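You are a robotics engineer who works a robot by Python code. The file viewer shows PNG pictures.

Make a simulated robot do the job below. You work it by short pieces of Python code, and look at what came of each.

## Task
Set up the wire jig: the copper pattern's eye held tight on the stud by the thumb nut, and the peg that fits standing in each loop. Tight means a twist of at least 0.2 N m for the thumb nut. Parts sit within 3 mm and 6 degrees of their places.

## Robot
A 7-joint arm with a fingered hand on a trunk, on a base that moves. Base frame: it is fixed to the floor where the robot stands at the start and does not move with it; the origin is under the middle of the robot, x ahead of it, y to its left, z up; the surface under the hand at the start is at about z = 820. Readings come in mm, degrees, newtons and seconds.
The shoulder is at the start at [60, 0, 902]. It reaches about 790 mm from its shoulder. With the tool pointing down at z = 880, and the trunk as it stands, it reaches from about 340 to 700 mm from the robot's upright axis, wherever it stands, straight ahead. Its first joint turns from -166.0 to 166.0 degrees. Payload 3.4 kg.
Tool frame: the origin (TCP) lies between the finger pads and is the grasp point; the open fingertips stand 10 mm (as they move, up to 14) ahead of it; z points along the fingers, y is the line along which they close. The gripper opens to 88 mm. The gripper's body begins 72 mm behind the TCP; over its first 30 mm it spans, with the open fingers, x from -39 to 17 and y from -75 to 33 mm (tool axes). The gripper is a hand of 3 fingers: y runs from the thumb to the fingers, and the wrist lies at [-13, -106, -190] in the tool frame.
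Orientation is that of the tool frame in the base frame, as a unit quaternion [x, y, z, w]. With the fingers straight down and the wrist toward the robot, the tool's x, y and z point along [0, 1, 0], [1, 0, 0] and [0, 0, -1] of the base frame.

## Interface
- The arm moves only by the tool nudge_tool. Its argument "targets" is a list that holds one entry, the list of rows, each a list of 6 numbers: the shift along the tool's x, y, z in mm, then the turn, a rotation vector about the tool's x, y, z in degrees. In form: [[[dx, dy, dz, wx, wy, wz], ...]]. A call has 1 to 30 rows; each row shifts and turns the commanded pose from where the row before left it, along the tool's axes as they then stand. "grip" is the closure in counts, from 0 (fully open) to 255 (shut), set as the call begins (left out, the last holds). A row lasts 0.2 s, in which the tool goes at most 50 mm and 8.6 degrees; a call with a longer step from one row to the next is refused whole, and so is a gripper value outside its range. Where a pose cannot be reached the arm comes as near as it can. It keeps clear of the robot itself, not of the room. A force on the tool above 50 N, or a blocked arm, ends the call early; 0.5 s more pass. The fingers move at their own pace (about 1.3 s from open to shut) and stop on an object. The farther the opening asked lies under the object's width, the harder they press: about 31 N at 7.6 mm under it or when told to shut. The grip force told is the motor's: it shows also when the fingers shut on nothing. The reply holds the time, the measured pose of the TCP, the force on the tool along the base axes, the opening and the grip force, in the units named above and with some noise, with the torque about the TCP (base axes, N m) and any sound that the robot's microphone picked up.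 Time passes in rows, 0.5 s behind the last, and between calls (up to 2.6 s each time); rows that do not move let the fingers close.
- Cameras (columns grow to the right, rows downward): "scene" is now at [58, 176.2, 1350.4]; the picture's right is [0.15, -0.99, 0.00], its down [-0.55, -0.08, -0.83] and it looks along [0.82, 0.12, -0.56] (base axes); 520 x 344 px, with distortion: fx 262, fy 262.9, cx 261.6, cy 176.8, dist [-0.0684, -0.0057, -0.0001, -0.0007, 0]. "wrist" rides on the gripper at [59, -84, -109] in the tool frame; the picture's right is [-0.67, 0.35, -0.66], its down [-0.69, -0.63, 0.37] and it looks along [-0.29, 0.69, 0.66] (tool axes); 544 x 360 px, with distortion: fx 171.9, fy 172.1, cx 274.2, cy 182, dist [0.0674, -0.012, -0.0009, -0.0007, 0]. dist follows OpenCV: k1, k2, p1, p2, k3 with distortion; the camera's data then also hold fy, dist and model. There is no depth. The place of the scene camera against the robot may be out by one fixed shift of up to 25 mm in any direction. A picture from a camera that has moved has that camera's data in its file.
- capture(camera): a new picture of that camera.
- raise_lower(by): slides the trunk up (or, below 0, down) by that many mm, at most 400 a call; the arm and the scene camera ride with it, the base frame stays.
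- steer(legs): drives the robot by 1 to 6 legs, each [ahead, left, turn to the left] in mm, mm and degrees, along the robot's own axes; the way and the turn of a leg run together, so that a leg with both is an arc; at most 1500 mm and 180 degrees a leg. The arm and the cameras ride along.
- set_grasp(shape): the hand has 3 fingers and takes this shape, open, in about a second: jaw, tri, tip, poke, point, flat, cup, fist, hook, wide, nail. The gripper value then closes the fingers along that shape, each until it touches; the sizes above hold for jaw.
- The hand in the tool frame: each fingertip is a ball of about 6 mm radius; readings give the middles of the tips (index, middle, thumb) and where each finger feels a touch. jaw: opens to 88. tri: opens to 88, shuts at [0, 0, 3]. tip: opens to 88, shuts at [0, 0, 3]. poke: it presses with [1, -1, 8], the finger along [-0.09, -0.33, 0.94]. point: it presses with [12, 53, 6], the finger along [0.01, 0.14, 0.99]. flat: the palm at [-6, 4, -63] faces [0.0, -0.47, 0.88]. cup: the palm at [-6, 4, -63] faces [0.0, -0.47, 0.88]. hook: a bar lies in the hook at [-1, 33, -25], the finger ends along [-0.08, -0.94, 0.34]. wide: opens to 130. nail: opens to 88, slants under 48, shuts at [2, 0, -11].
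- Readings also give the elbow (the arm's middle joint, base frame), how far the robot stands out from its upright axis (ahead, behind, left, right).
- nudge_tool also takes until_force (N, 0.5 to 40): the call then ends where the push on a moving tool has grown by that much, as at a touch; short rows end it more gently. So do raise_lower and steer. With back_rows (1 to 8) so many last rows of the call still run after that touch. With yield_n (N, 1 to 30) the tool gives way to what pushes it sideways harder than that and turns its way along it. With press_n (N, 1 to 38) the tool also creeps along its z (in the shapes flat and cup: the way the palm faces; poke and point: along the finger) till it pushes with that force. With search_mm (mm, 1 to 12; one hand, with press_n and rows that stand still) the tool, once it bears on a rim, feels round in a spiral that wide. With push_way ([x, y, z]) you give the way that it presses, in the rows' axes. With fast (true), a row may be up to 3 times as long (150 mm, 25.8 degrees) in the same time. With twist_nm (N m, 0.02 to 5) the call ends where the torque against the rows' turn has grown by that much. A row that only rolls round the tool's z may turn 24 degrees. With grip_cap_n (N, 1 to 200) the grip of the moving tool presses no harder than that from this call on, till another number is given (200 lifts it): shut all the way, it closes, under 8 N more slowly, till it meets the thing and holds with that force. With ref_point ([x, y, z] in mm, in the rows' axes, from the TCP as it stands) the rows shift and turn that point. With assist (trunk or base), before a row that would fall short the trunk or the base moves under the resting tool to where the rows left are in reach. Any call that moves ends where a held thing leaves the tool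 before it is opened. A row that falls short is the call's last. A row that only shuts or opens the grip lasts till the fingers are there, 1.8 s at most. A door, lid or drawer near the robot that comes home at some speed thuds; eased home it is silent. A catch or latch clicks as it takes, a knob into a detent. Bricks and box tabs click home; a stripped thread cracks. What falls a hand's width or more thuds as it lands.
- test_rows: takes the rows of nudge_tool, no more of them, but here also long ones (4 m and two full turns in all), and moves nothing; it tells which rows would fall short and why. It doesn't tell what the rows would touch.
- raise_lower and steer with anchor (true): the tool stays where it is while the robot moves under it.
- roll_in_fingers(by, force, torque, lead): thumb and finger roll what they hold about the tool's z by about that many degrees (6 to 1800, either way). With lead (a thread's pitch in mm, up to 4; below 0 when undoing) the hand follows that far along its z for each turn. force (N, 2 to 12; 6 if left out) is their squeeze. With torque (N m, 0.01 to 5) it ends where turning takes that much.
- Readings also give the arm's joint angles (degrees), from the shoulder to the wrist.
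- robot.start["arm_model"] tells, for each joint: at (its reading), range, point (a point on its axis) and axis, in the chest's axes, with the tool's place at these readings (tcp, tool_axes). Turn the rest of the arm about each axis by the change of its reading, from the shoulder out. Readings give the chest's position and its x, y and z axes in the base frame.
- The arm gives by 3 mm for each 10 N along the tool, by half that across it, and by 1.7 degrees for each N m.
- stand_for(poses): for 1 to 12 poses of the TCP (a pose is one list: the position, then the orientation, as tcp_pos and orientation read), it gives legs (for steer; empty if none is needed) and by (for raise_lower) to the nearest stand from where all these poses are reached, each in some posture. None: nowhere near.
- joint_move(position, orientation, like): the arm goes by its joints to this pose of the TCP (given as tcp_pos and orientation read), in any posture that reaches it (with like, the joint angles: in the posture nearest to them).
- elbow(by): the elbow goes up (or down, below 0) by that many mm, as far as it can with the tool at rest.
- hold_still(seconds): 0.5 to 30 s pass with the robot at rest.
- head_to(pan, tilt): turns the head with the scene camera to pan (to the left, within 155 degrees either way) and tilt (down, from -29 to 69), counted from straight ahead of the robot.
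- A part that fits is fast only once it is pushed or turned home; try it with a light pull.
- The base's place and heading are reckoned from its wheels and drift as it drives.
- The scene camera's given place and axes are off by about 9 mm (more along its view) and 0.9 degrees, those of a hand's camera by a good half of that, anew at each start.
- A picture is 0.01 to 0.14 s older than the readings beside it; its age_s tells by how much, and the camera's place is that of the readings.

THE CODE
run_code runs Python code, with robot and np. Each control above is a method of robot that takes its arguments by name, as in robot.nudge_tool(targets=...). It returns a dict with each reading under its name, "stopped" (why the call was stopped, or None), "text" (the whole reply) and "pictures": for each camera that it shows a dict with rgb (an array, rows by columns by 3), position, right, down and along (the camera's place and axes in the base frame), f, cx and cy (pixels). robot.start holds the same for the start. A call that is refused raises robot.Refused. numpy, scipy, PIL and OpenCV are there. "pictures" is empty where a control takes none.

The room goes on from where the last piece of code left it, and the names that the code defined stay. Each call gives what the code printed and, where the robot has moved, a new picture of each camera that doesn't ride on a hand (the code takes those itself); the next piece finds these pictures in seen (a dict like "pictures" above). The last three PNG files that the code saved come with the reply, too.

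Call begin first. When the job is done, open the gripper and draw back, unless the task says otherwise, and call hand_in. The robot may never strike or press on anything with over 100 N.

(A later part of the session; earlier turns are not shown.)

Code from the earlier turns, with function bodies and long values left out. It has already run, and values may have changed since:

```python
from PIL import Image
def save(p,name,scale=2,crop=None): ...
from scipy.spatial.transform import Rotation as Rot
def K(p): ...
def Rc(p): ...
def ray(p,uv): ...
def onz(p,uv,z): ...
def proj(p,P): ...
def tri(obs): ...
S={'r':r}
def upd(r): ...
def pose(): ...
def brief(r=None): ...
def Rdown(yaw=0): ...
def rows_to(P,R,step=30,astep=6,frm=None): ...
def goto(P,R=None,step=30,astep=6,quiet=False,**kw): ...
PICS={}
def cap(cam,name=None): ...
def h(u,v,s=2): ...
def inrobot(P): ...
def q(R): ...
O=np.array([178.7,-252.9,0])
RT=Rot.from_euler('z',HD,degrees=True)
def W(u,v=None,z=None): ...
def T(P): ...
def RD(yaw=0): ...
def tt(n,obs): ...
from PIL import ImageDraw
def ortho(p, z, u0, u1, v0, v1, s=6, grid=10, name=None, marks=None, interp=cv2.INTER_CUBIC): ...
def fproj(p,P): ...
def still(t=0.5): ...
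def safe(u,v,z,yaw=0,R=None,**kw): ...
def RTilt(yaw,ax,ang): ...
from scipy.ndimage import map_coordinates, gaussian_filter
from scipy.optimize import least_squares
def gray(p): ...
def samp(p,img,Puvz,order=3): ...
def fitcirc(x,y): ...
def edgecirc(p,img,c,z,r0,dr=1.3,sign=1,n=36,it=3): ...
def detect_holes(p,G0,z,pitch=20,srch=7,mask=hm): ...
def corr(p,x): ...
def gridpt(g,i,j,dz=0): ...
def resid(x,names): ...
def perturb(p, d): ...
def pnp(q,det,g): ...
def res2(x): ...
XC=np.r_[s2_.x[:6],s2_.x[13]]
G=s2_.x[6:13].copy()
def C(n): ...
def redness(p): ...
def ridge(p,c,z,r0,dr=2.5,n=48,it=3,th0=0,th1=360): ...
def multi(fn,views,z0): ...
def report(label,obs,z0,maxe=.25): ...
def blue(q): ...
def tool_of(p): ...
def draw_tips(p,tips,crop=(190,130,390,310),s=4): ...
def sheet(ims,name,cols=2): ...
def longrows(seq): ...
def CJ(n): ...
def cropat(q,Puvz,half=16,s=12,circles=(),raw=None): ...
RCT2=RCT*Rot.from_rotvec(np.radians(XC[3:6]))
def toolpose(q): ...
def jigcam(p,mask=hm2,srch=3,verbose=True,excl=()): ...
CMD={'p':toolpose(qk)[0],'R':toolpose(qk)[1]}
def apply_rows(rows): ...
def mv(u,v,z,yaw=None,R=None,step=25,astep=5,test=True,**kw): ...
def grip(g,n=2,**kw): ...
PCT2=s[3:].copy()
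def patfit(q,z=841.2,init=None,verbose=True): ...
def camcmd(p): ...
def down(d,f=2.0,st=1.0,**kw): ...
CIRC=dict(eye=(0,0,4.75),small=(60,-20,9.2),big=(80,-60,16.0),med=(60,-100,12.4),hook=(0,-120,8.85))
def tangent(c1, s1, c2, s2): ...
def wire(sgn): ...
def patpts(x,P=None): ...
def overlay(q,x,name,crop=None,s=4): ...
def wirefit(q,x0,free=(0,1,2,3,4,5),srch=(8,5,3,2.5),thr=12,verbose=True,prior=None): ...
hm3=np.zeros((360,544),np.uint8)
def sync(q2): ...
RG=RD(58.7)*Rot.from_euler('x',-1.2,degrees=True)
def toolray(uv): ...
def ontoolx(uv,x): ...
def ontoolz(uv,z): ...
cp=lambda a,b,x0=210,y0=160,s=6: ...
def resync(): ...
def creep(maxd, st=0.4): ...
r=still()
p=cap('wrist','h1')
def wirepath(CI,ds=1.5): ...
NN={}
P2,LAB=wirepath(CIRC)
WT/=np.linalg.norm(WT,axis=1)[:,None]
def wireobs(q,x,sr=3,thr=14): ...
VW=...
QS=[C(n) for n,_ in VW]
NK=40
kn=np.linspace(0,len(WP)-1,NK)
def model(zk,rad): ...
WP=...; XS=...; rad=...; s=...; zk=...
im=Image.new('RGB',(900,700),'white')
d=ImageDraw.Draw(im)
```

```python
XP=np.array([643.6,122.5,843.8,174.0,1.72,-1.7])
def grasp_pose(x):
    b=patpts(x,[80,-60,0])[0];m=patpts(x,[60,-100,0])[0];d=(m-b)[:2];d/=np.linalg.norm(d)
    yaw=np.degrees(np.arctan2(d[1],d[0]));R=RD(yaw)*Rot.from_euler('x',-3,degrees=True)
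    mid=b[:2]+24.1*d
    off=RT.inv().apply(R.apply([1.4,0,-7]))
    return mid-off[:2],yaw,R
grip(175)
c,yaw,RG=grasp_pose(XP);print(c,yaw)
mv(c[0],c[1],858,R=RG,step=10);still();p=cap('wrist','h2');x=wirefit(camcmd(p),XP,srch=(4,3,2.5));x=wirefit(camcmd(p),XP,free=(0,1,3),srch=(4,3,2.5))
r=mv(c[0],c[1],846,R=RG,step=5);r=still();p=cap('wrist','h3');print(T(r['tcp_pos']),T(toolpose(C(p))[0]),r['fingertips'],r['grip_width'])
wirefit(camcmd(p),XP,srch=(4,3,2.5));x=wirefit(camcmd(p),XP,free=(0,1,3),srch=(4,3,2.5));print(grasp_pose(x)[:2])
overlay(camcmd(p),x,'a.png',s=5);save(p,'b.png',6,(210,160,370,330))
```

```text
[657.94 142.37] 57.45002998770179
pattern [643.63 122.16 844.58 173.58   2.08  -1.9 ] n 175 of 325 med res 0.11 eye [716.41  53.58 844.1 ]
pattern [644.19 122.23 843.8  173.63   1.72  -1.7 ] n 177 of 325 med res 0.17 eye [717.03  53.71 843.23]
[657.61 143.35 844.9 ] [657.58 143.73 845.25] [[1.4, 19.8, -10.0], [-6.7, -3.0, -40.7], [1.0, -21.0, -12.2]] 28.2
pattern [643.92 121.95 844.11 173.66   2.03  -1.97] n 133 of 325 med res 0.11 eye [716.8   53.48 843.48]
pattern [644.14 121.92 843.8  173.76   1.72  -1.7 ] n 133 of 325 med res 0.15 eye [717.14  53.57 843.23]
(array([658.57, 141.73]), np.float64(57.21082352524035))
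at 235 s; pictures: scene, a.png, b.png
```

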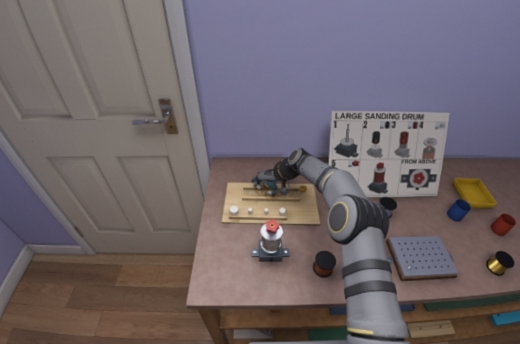

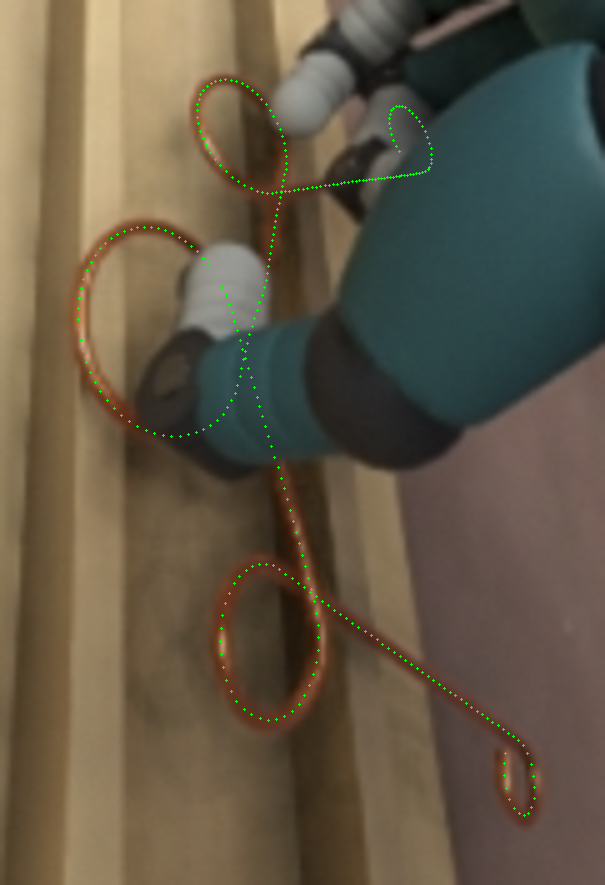

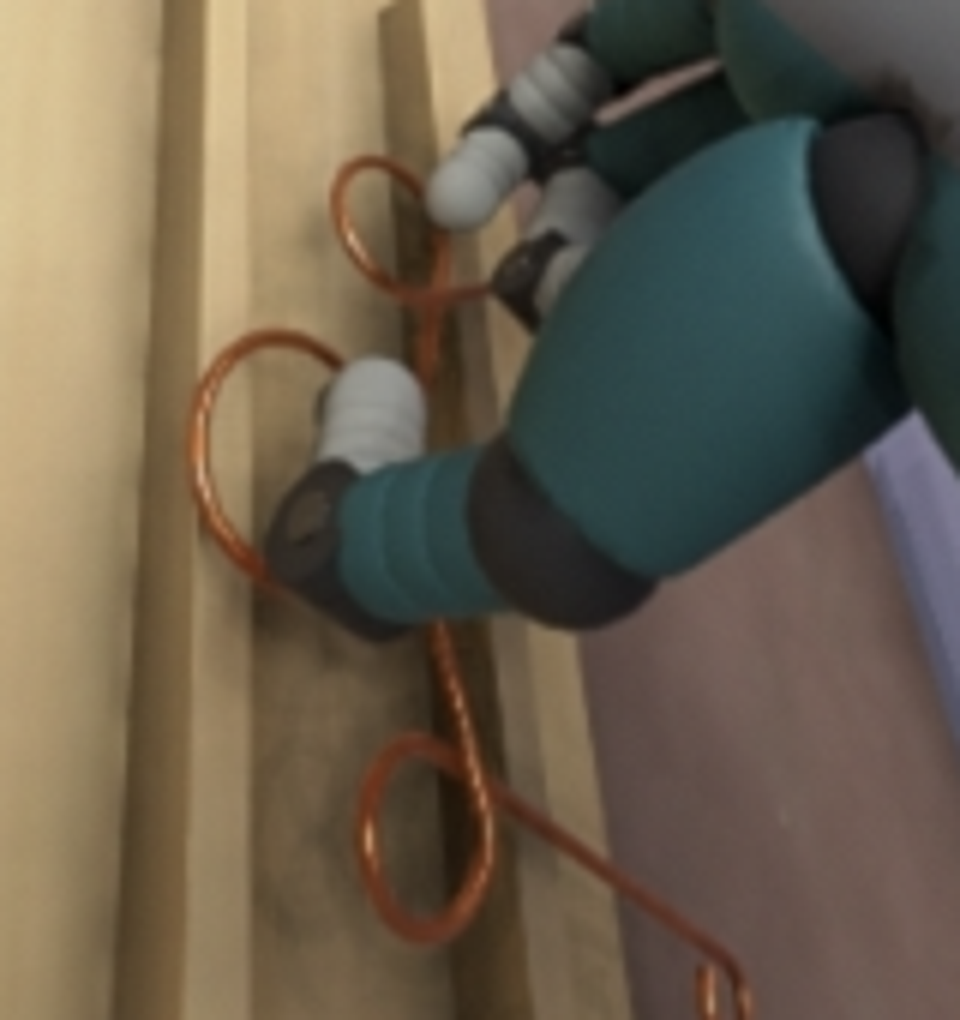

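```python
mv(658.4,141.9,843,R=RG)
for z in [841,839.5,838,837,836.3]:
    r=mv(658.4,141.9,z,R=RG,test=False);print(z,T(r['tcp_pos']),r['force'],r.get('touch'))
    if r.get('touch'): break
r=still();p=cap('wrist','h4');print(r['mean force'],r.get('touch'))
x=wirefit(camcmd(p),x,srch=(4,3,2.5));print(grasp_pose(x)[:2])
save(p,'b.png',6,(210,160,370,330))
```

```text
841 [658.31 142.29 841.5 ] [0.1, 0.8, 1.3] None
839.5 [657.8 142.8 839.1] [0.7, 0.0, 0.8] None
838 [658.35 142.99 837.3 ] [-0.2, 0.1, 1.0] [None, None, [-2.4, -39.1, -8.4]]
[0.08, 0.17, 0.41] [None, None, [-2.5, -37.6, -9.2]]
pattern [643.48 122.57 843.6  173.54  -0.3    0.57] n 133 of 325 med res 0.11 eye [716.23  53.96 844.09]
(array([657.99, 142.33]), np.float64(56.98064081231994))
at 238 s; pictures: scene, b.png
```

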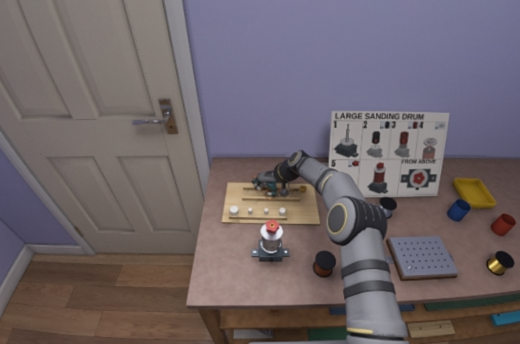

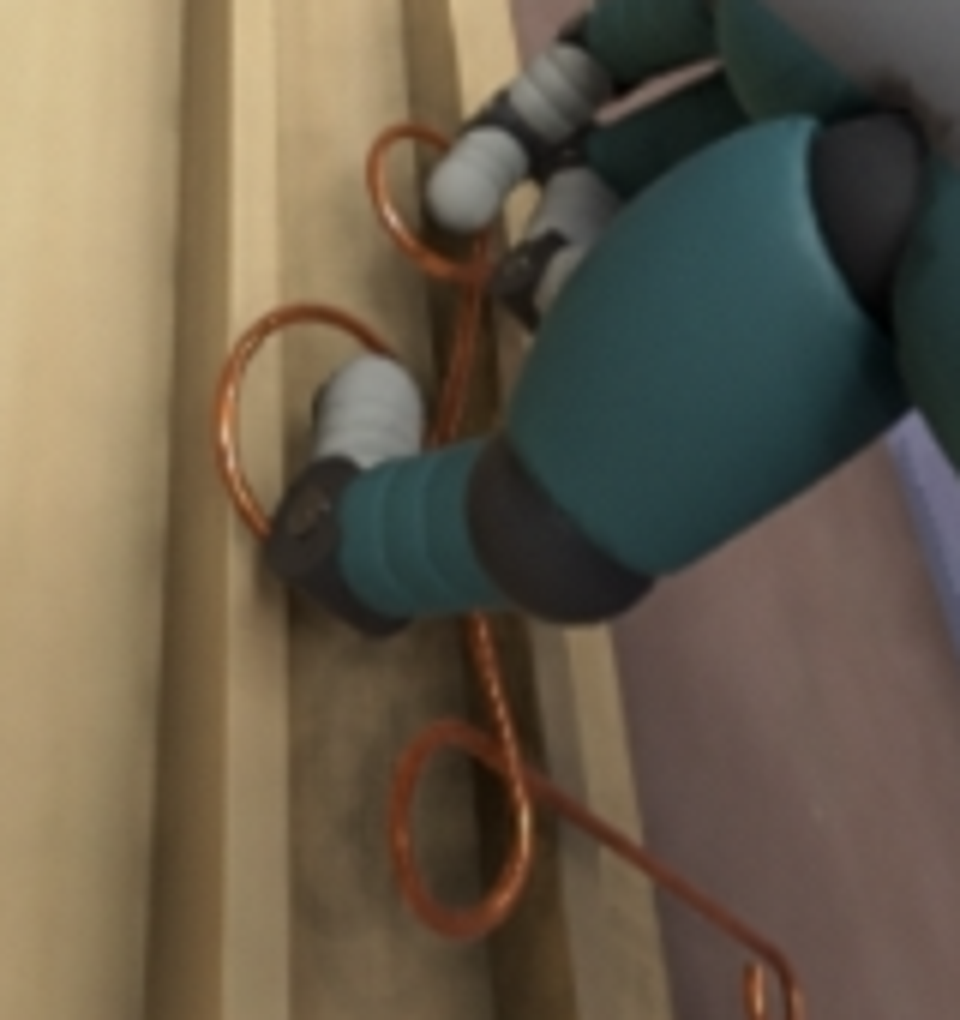

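```python
def rot_about(ref,rv,n=1,**kw):
    ref=np.array(ref,float);Rn=CMD['R']*Rot.from_rotvec(np.radians(rv));P=CMD['p']+CMD['R'].apply(ref)-Rn.apply(ref);t=T(P)
    return mv(t[0],t[1],t[2],R=Rn,**kw)
r=rot_about([-2.5,-38,-8.8],[1.5,0,0],test=False);print(r.get('touch'))
def intool(p,x0,**kw):
    # pattern pose from a picture, in the commanded frame
    return wirefit(camcmd(p),x0,**kw)
r=grip(195,2,grip_cap_n=4);print(r['grip_width'],r['gripper_force'],r.get('touch'))
p=cap('wrist');x=intool(p,x,srch=(5,3,2.5));save(p,'a.png',6,(210,160,370,330))
r=grip(220,4);print(r['grip_width'],r['gripper_force'],r.get('touch'),r['fingertips'])
r=still(1.0);print(r['grip_width'],r['gripper_force'],r.get('touch'),r['fingertips'])
p=cap('wrist','h5');x=intool(p,x,srch=(5,3,2.5));save(p,'b.png',6,(210,160,370,330))
```

```text
None
19.6 0.0 None
pattern [643.59 122.13 843.48 173.83   2.09  -1.46] n 143 of 325 med res 0.14 eye [716.68  53.89 843.64]
16.4 3.8 [[-0.6, 8.9, -5.5], None, [-0.8, -10.1, -5.7]] [[1.9, 14.1, -10.6], [-6.5, -2.7, -45.0], [1.4, -14.9, -12.0]]
16.4 4.0 [[-0.8, 8.8, -6.2], None, [-0.6, -10.3, -5.9]] [[1.9, 14.1, -10.6], [-7.5, -3.1, -45.5], [1.4, -14.9, -12.0]]
pattern [643.34 122.11 843.66 173.31   1.65  -1.18] n 156 of 325 med res 0.11 eye [715.81  53.2  843.75]
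at 242 s; pictures: scene, a.png, b.png
```

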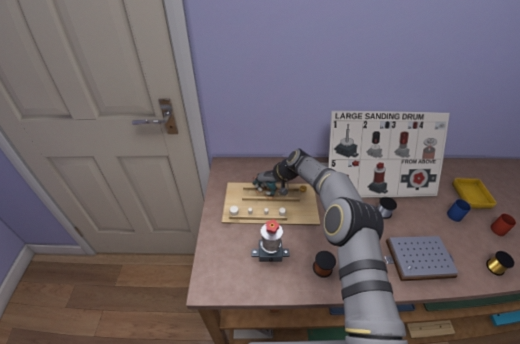

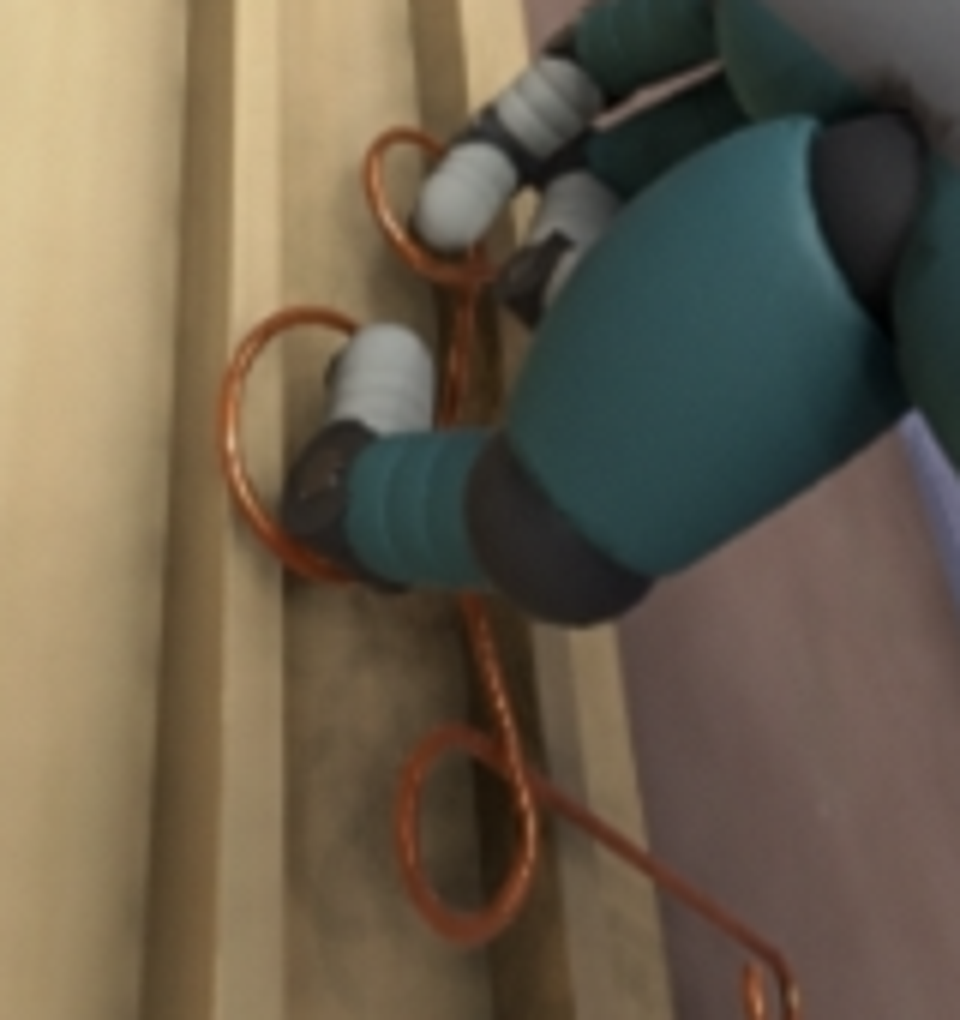

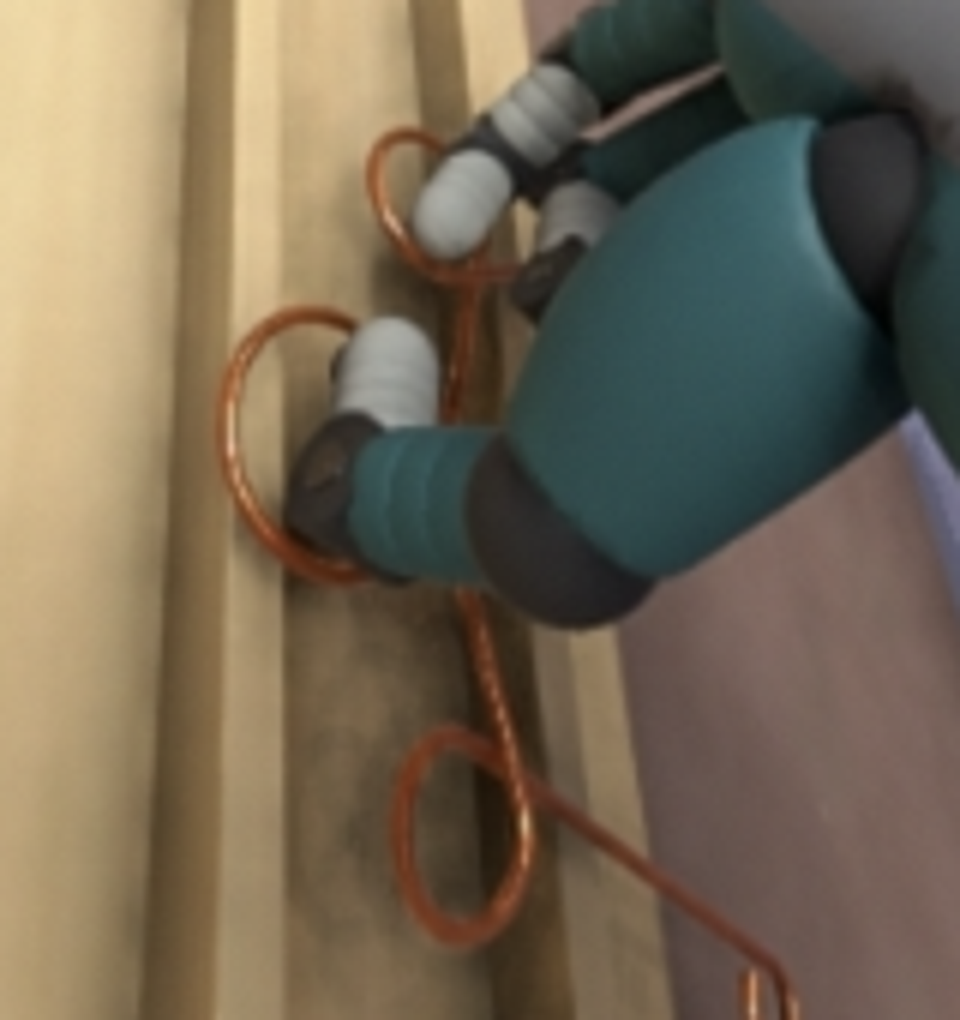

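```python
def patR(x): return Rot.from_euler('z',x[3],degrees=True)*Rot.from_rotvec(np.radians([x[4],x[5],0]))
def R2x(P,R):
    z=R.apply([0,0,1]); best=least_squares(lambda y:(patR([0,0,0,*y]).inv()*R).as_rotvec(),[np.degrees(np.arctan2(*R.apply([1,0,0])[[1,0]])),0,0]).x
    return np.r_[P,best]
def x_to_tool(x,P=None,R=None):
    P=CMD['p'] if P is None else P;R=CMD['R'] if R is None else R
    return R.inv().apply(W(x[:3])-P),R.inv()*RT*patR(x)
def tool_to_x(H,P=None,R=None):
    P=CMD['p'] if P is None else P;R=CMD['R'] if R is None else R
    return R2x(T(P+R.apply(H[0])),RT.inv()*R*H[1])
HP=x_to_tool(x);HP0=HP
def check_hold(name=None,srch=(6,4,2.5)):
    global HP
    p=cap('wrist');x=wirefit(camcmd(p),tool_to_x(HP),srch=srch);HP=x_to_tool(x)
    print('  in hand: shift',HP[0]-HP0[0],'turn',np.degrees((HP[1]*HP0[1].inv()).as_rotvec()),'w',S['r']['grip_width'],S['r']['gripper_force'],S['r'].get('touch'))
    if name: overlay(camcmd(p),x,name,s=4)
    return p,x
t=T(CMD['p']);print(t)
for dz in [2,4]:
    r=mv(t[0],t[1],t[2]+dz,test=False,step=1);check_hold('a.png')
r=still(2);check_hold('b.png');
```

```text
[658.3  141.74 837.  ]
pattern [643.15 122.24 845.64 172.91   1.    -2.09] n 161 of 325 med res 0.12 eye [715.1   52.81 843.77]
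  in hand: shift [0.23 0.01 0.02] turn [-0.19  1.09  0.45] w 16.4 3.9 [[-1.2, 9.4, -5.5], None, [-0.4, -10.4, -5.3]]
pattern [642.94 122.44 847.7  172.32   0.1   -3.69] n 144 of 325 med res 0.11 eye [714.04  52.3  842.65]
  in hand: shift [ 0.51  0.06 -0.03] turn [-0.32  2.91  1.13] w 16.4 3.9 [[-1.5, 9.2, -5.9], None, [-1.7, -9.7, -5.6]]
pattern [642.99 122.46 847.67 172.33  -0.01  -4.08] n 131 of 325 med res 0.10 eye [714.06  52.34 841.96]
  in hand: shift [ 0.49  0.1  -0.01] turn [-0.26  3.31  1.13] w 16.4 3.9 [[0.5, 9.5, -5.8], None, [-0.9, -10.1, -6.3]]
at 245 s; pictures: scene, a.png, b.png
```

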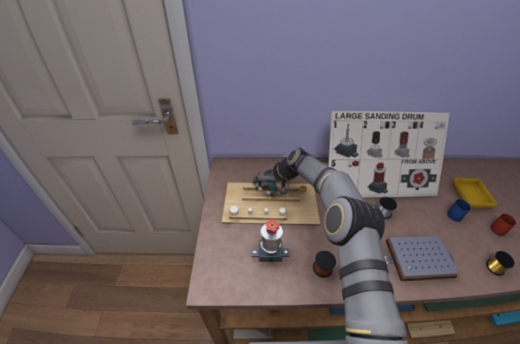

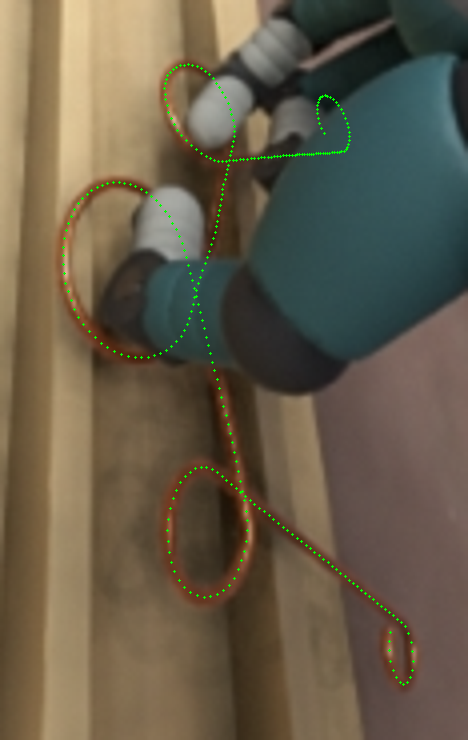

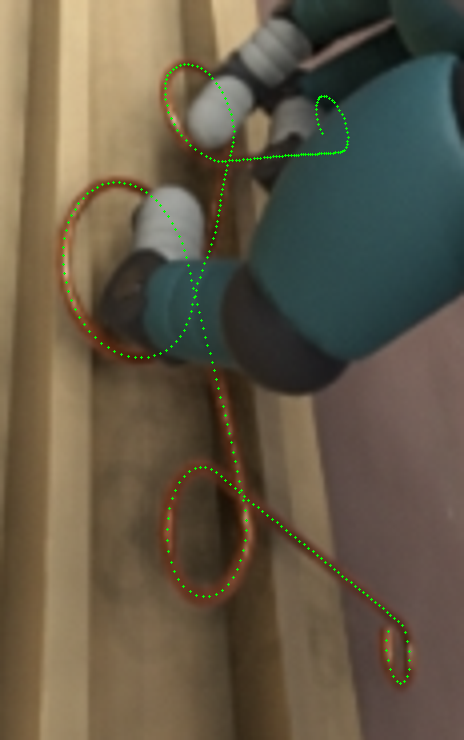

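```python
r=grip(228,3,grip_cap_n=7);check_hold()
for dz in [7,10,14]:
    r=mv(t[0],t[1],t[2]+dz,test=False,step=1.5);check_hold('a.png')
r=still(2);check_hold('b.png');
```

```text
pattern [644.03 121.63 844.56 174.89  -3.47   2.72] n 155 of 325 med res 0.09 eye [718.36  54.73 844.72]
  in hand: shift [-0.84 -0.12  3.1 ] turn [-6.32 -1.14 -1.61] w 15.1 2.8 [[0.7, 9.7, -7.3], None, [-2.0, -9.3, -5.2]]
pattern [643.13 118.71 846.74 177.43  -6.36   3.  ] n 150 of 325 med res 0.10 eye [720.43  55.32 844.27]
  in hand: shift [-1.65 -3.08  3.85] turn [-9.03  0.17 -4.08] w 12.7 2.9 None
pattern [642.77 117.13 850.06 178.5   -6.68  -0.43] n 126 of 325 med res 0.10 eye [721.16  55.5  842.47]
  in hand: shift [-2.2  -4.6   3.48] turn [-7.68  3.45 -5.02] w 8.7 2.4 None
STOPPED clock: 249.4
tcp_pos: [794.0, 21.2, 850.4]
orientation: [0.177, 0.984, 0.017, 0.002]
force: [-0.6, -0.1, 0.0]
moment: [-0.02, -0.04, 0.02]
grip_width: 8.8
gripper_force: 0.2
shape: nail
fingertips: [[2.4, 10.8, -10.1], [-6.5, -4.1, -40.5], [2.1, -10.6, -10.8]]
joint angles: [5.8, 70.9, 23.3, 46.9, 16.1, 43.7, -69.4]
elbow: [491.8, -201.8, 1134.2]
joints allow a turn about the tool's z of: [110.0, -10.0]
trunk travel left (down, up): [-553.0, 37.0]
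robot x, y, heading: [178.7, -252.9, 11.8]
stands out: [691.0, 275.0, 272.0, 279.0]
chest position: [178.5, -253.2, 1080.1]
chest axes: [[0.9786, 0.206, -0.0002], [-0.206, 0.9786, -0.0006], [0.0001, 0.0006, 1.0]]
head pan, tilt: [-0.1, 45.0]
stopped in row 3: the held thing left the tool; the commanded pose is now the measured one
Traceback (most recent call last):
  File "code45", line 4, in <module>
    r=mv(t[0],t[1],t[2]+dz,test=False,step=1.5);check_hold('a.png')
  File "code23", line 16, in mv
    print('STOPPED',r['text']); CMD['p'],CMD['R']=pose(); raise RuntimeError(r['stopped'])
                                                          ^^^^^^^^^^^^^^^^^^^^^^^^^^^^^^^^
RuntimeError: stopped in row 3: the held thing left the tool; the commanded pose is now the measured one
at 249 s; pictures: scene, a.png
```

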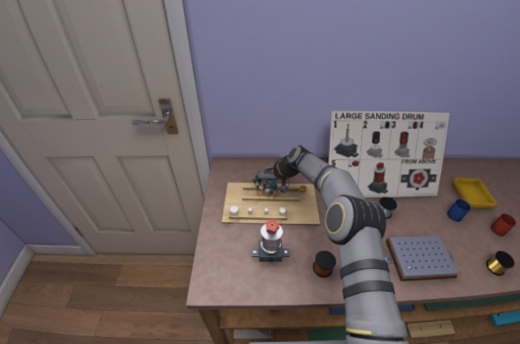

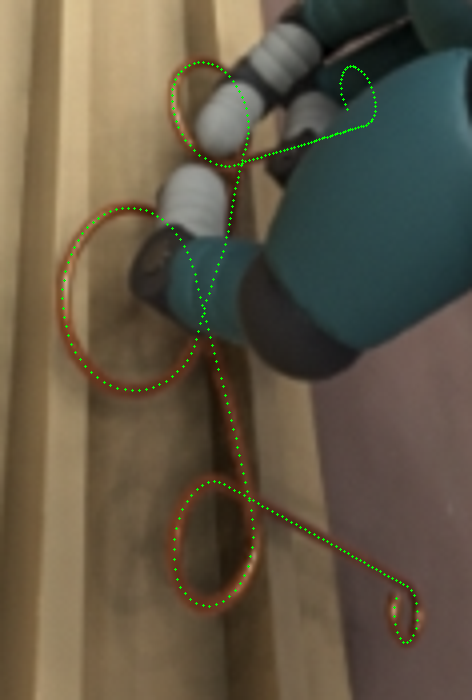

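```python
r=still();p=cap('wrist','h6');CMD['p']=W(658.3,141.74,850.4);CMD['R']=RG*Rot.from_euler('x',1.5,degrees=True)
print(r['grip_width'],r.get('touch'),T(r['tcp_pos']),T(toolpose(C(p))[0]),np.degrees((CMD['R'].inv()*pose()[1]).as_rotvec()))
x=wirefit(camcmd(p),[642.8,117,843.8,178.5,1,-1],srch=(10,8,5,3,2.5));overlay(camcmd(p),x,'a.png',s=5)
ortho(camcmd(p),843.5,600,740,30,200,6,name='b.png');
```

```text
8.8 None [658.33 142.38 850.2 ] [658.82 141.22 849.85] [-0.46  0.13 -0.35]
pattern [642.66 116.08 845.08 179.87   1.96  -1.63] n 164 of 325 med res 0.10 eye [722.52  55.9  844.84]
at 250 s; pictures: scene, a.png, b.png
```

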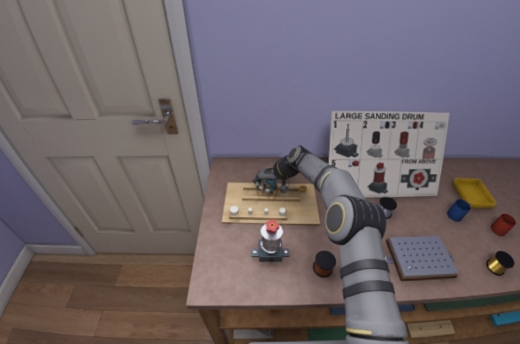

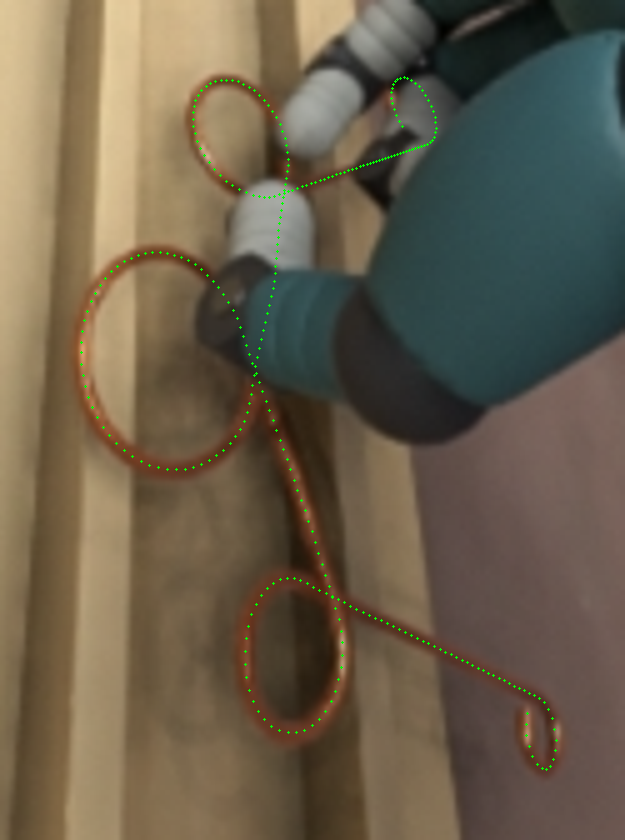

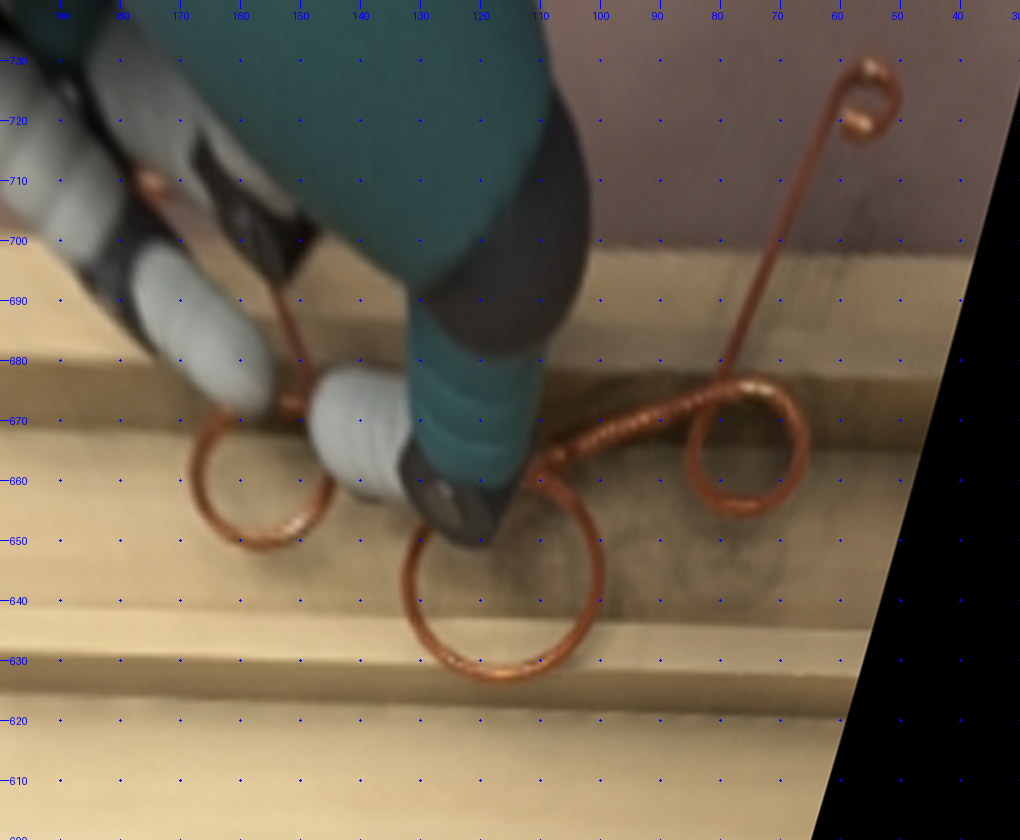

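```python
mv(658.3,141.7,858,step=4); grip(183,3,grip_cap_n=6)
def grasp_pose(x,tilt=-0.7):
    b=patpts(x,[80,-60,0])[0];m=patpts(x,[60,-100,0])[0];d=(m-b)[:2];d/=np.linalg.norm(d)
    yaw=np.degrees(np.arctan2(d[1],d[0]));R=RD(yaw)*Rot.from_euler('x',tilt,degrees=True)
    off=RT.inv().apply(R.apply([1.2,-0.3,-7]))
    return b[:2]+24.1*d-off[:2],yaw,R
c,yaw,RG=grasp_pose(x);print(c,yaw)
mv(c[0],c[1],850,R=RG,step=4);still();p=cap('wrist');x=wirefit(camcmd(p),x,srch=(4,3,2.5))
c,yaw,RG=grasp_pose(x);print(c,yaw)
r=mv(c[0],c[1],843,R=RG,step=4);r=still();p=cap('wrist');x=wirefit(camcmd(p),x,srch=(4,3,2.5));print(r['fingertips'],r['grip_width'])
c,yaw,RG=grasp_pose(x);print(c,yaw)
def wires_in_tool(x):
    out=[]
    for pt in [(80-15.86*.447,-60-15.86*.894,-.9),(60+12.33*.447,-100+12.33*.894,1.2)]:
        out.append(CMD['R'].inv().apply(W(patpts(x,pt)[0])-CMD['p']))
    return out
print(wires_in_tool(x))
save(p,'b.png',6,(210,160,370,330))
```

```text
[654.72 137.42] 63.3212935657359
pattern [642.95 115.83 844.95 179.93   1.83  -1.69] n 149 of 325 med res 0.13 eye [722.87  55.73 844.5 ]
[654.99 137.18] 63.38399318705612
pattern [642.76 115.75 845.32 180.05   1.7   -1.56] n 159 of 325 med res 0.12 eye [722.81  55.81 844.93]
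[[2.5, 18.7, -9.9], [-6.5, -4.1, -40.5], [0.9, -19.8, -10.4]] 24.1
[654.76 137.13] 63.49532653016339
[array([ 1.37, -8.82, -0.91]), array([ 1.38,  7.81, -2.17])]
at 255 s; pictures: scene, b.png
```

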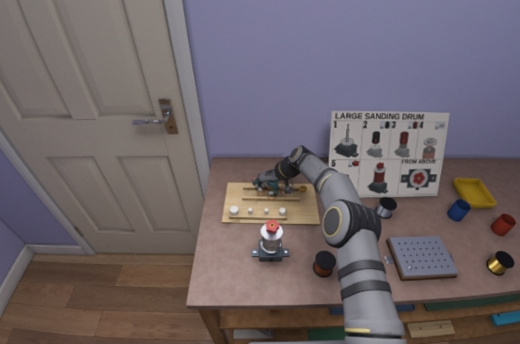

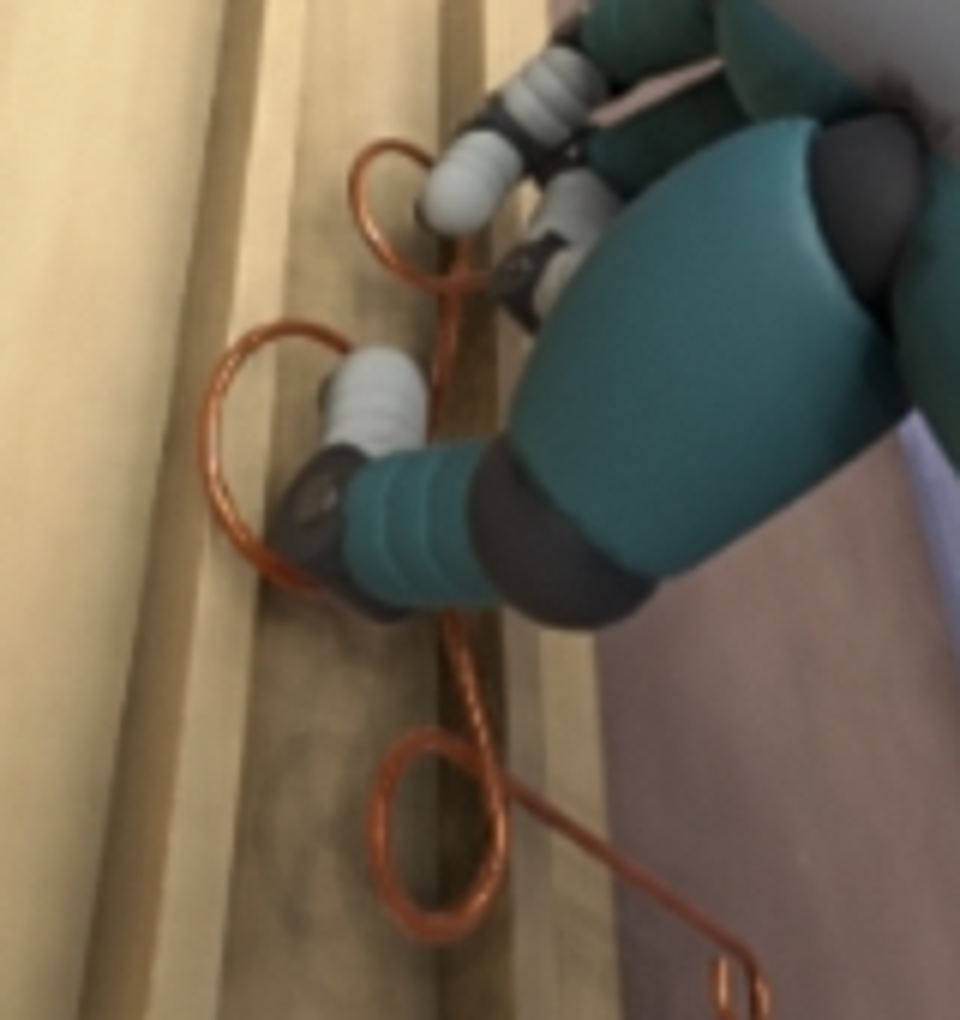

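```python
c=c+RT.inv().apply(RG.apply([0,-.2,0]))[:2]
for z in [840.5,839]:
    r=mv(c[0],c[1],z,R=RG,test=False);print(z,r['force'],r.get('touch'))
r=grip(194,2);print(r['grip_width'],r.get('touch'))
for z in [838.2,837.5]:
    r=mv(c[0],c[1],z,R=RG,test=False);print(z,r['force'],r.get('touch'))
r=still();p=cap('wrist');x=wirefit(camcmd(p),x,srch=(4,3,2.5));print(wires_in_tool(x),r['mean force'],r.get('touch'))
r=grip(226,5);print(r['grip_width'],r['gripper_force'],r.get('touch'),r['fingertips'])
r=still(1.0);print(r['grip_width'],r['gripper_force'],r.get('touch'),r['fingertips'],r['mean force'])
p=cap('wrist','h7');x=wirefit(camcmd(p),x,srch=(5,3,2.5));print(wires_in_tool(x));save(p,'b.png',6,(210,160,370,330))
HP=x_to_tool(x);HP0=HP
```

```text
840.5 [-0.9, 0.7, -0.8] None
839 [-0.8, 0.1, 0.0] None
20.9 None
838.2 [0.6, -0.2, 0.3] None
837.5 [0.9, 0.2, 0.6] None
pattern [642.63 115.24 844.66 180.23   1.43  -1.25] n 152 of 325 med res 0.10 eye [722.87  55.56 844.41]
[array([ 1.15, -8.92, -5.86]), array([ 1.18,  7.71, -7.22])] [-0.26, 0.42, 0.21] None
14.0 5.9 [[2.4, 7.6, -6.8], None, [4.0, -10.9, -5.7]] [[2.4, 12.5, -9.7], [-7.3, -2.8, -46.1], [1.4, -14.5, -11.5]]
14.0 6.0 [[1.9, 7.9, -6.6], None, [4.0, -11.2, -6.0]] [[2.4, 12.5, -9.7], [-6.6, -3.4, -49.2], [1.4, -14.5, -11.5]] [0.03, -0.07, 0.48]
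pattern [642.06 115.01 845.05 180.66   2.54  -1.16] n 151 of 325 med res 0.10 eye [722.76  55.96 846.09]
[array([ 1.66, -9.4 , -5.99]), array([ 1.83,  7.24, -7.08])]
at 261 s; pictures: scene, b.png
```

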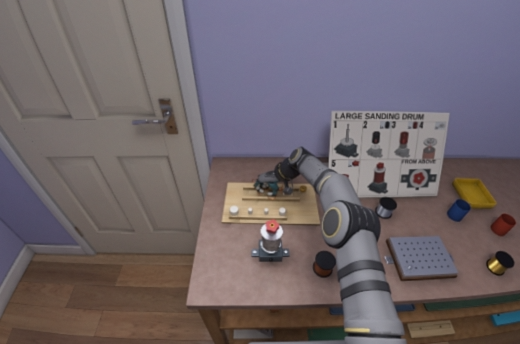

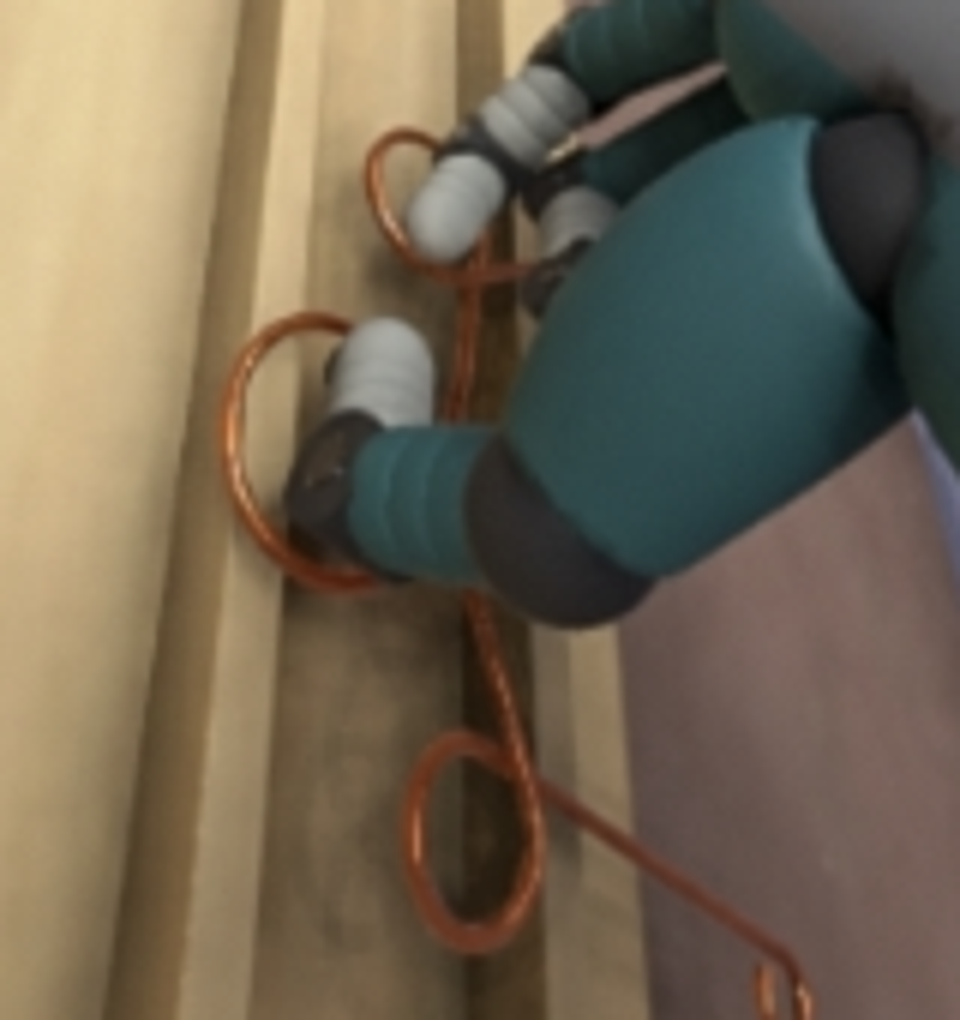

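```python
t=T(CMD['p'])
for dz in [2,5,9,14]:
    r=mv(t[0],t[1],t[2]+dz,test=False,step=1.5);check_hold()
    if not r.get('touch'): break
r=still(3);check_hold('b.png');
```

```text
pattern [ 642.19  115.08  847.24 -179.19    2.84   -2.03] n 151 of 325 med res 0.10 eye [723.04  56.22 847.39]
  in hand: shift [-0.08  0.12 -0.19] turn [ 0.67  0.64 -0.13] w 13.9 5.5 [[1.6, 8.1, -7.7], None, [4.3, -11.0, -5.4]]
pattern [ 642.18  115.07  850.34 -179.17    2.74   -2.05] n 104 of 325 med res 0.09 eye [723.05  56.23 850.34]
  in hand: shift [-0.08  0.11 -0.28] turn [ 0.59  0.7  -0.14] w 13.9 5.7 [[1.7, 7.3, -6.5], None, [3.2, -11.2, -5.6]]
pattern [ 642.27  115.09  854.18 -179.13    3.04   -2.21] n 156 of 325 med res 0.13 eye [723.17  56.31 854.28]
  in hand: shift [-0.15  0.16 -0.12] turn [ 0.92  0.7  -0.18] w 13.9 5.7 [[2.2, 9.3, -6.4], None, [3.9, -10.9, -5.9]]
pattern [ 642.01  115.45  858.81 -179.89    2.58   -1.79] n 147 of 325 med res 0.10 eye [722.13  55.6  859.02]
  in hand: shift [0.24 0.37 0.25] turn [0.32 0.53 0.57] w 13.0 6.0 [[2.6, 9.1, -7.1], None, [1.9, -10.9, -5.3]]
pattern [ 641.93  115.44  858.91 -179.88    2.56   -1.9 ] n 138 of 325 med res 0.08 eye [722.06  55.61 858.94]
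  in hand: shift [0.31 0.32 0.15] turn [0.35 0.64 0.56] w 13.0 6.0 [[2.2, 9.2, -7.1], None, [1.8, -11.7, -5.2]]
at 268 s; pictures: scene, b.png
```

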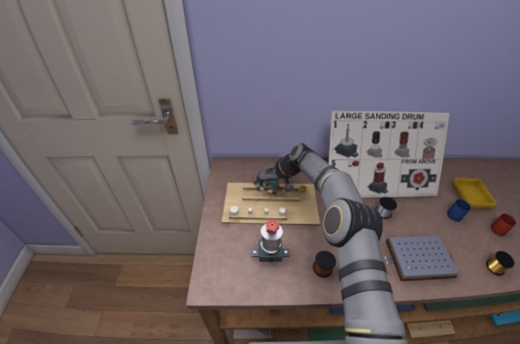

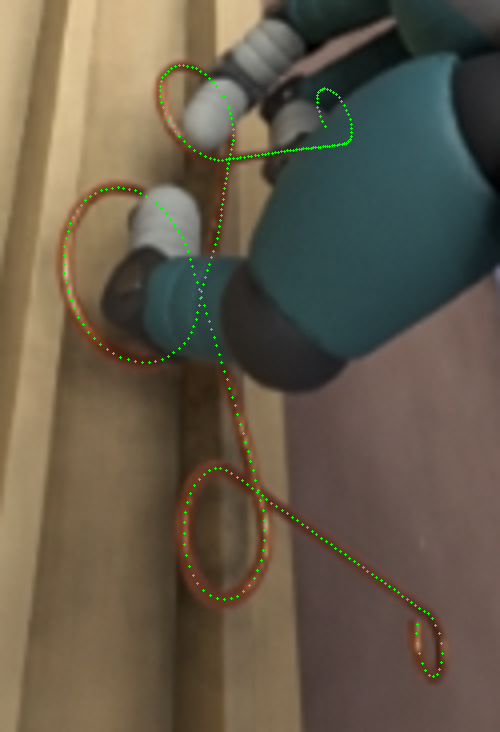

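```python
def RP(yaw): return RD(yaw)*Rot.from_euler('x',-0.7,degrees=True)
seq=[(W(650,135,882),RP(63.5)),(W(590,30,885),RP(40)),(W(510,-110,885),RP(-10)),(W(455,-260,885),RP(-70)),(W(434,-344,880),RP(-116.4)),(W(434,-344,841),RP(-116.4))]
print(robot.test_rows(targets=[longrows(seq)])['text'])
mv(650,135,882,R=RP(63.5),step=4);check_hold()
mv(590,30,885,R=RP(40),step=8,astep=2);check_hold()
mv(510,-110,885,R=RP(-10),step=8,astep=2);check_hold('a.png');
```

```text
every row is in reach
fingertips at the last pose, as now bent (base frame): [[677.0, -512.0, 850.0], [671.0, -495.0, 890.0], [683.0, -485.0, 851.0]]
pattern [ 637.08  113.5   889.61 -179.88    2.55   -1.82] n 99 of 325 med res 0.09 eye [717.21  53.67 889.74]
  in hand: shift [ 0.48  0.25 -0.05] turn [0.3  0.57 0.56] w 13.0 6.4 [[1.8, 9.0, -7.1], None, [1.9, -11.1, -4.8]]
pattern [569.71  15.55 892.72 156.41   3.24  -1.88] n 107 of 325 med res 0.10 eye [619.04 -71.43 893.49]
  in hand: shift [ 0.48  0.43 -0.17] turn [0.95 0.32 0.76] w 13.0 5.6 [[2.4, 9.4, -7.6], None, [2.3, -9.9, -5.1]]
pattern [ 486.05 -102.91  892.71  104.8     3.41   -2.07] n 95 of 325 med res 0.10 eye [ 448.5  -195.59  893.39]
  in hand: shift [ 1.32  0.44 -0.16] turn [1.18 0.41 2.38] w 12.9 5.3 [[1.8, 8.4, -7.0], None, [4.4, -9.8, -5.9]]
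at 279 s; pictures: scene, a.png
```

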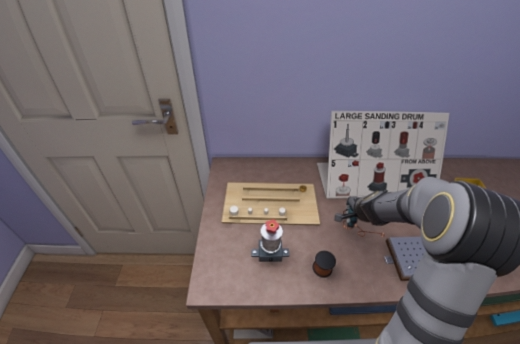

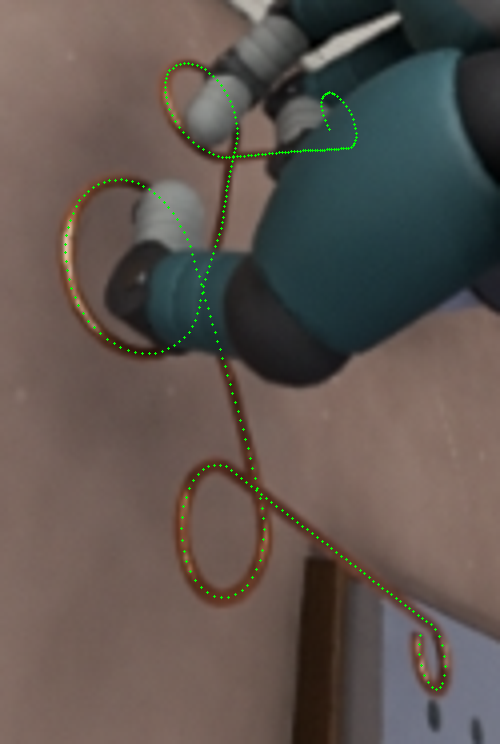

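```python
mv(455,-260,885,R=RP(-70),step=8,astep=2.5);check_hold()
r=mv(434,-344,872,R=RP(-115),step=6,astep=2);check_hold();print(r['joint angles'])
p=cap('wrist','p0');save(p,'a.png',2.5)
q2=jigcam(p,hm3,srch=5);sync(q2);CMD['R']=toolpose(q2)[1]
x=wirefit(q2,tool_to_x(HP),srch=(4,3,2.5));HP=x_to_tool(x);print(gridpt(G,0,0));overlay(q2,x,'b.png',s=5);
```

```text
pattern [ 450.02 -235.09  894.46   42.55    4.81   -5.89] n 80 of 325 med res 0.12 eye [ 350.54 -244.78  891.27]
  in hand: shift [ 2.34  0.17 -1.9 ] turn [4.05 3.28 4.73] w 12.9 5.7 [[2.8, 8.7, -5.8], None, [2.9, -10.1, -6.2]]
pattern [ 446.59 -322.1   881.69   -0.95    5.03   -6.27] n 52 of 325 med res 0.13 eye [ 367.79 -260.63  878.21]
  in hand: shift [ 0.66  0.12 -2.14] turn [4.45 3.49 3.25] w 13.0 6.4 [[0.9, 8.3, -6.3], None, [1.6, -10.3, -5.2]]
[-13.5, 83.7, -80.0, 82.4, 51.0, 58.0, 58.7]
holes 12 rms 0.052 true TCP [ 435.87 -345.31  867.17] minus read [-0.51 -1.51  0.51] rot [-0.21  0.09  0.15]
pattern [ 447.83 -323.41  876.46   -0.94    5.52   -6.21] n 68 of 325 med res 0.15 eye [ 368.98 -261.98  873.57]
[ 364.31 -262.71  845.94]
at 290 s; pictures: scene, a.png, b.png
```

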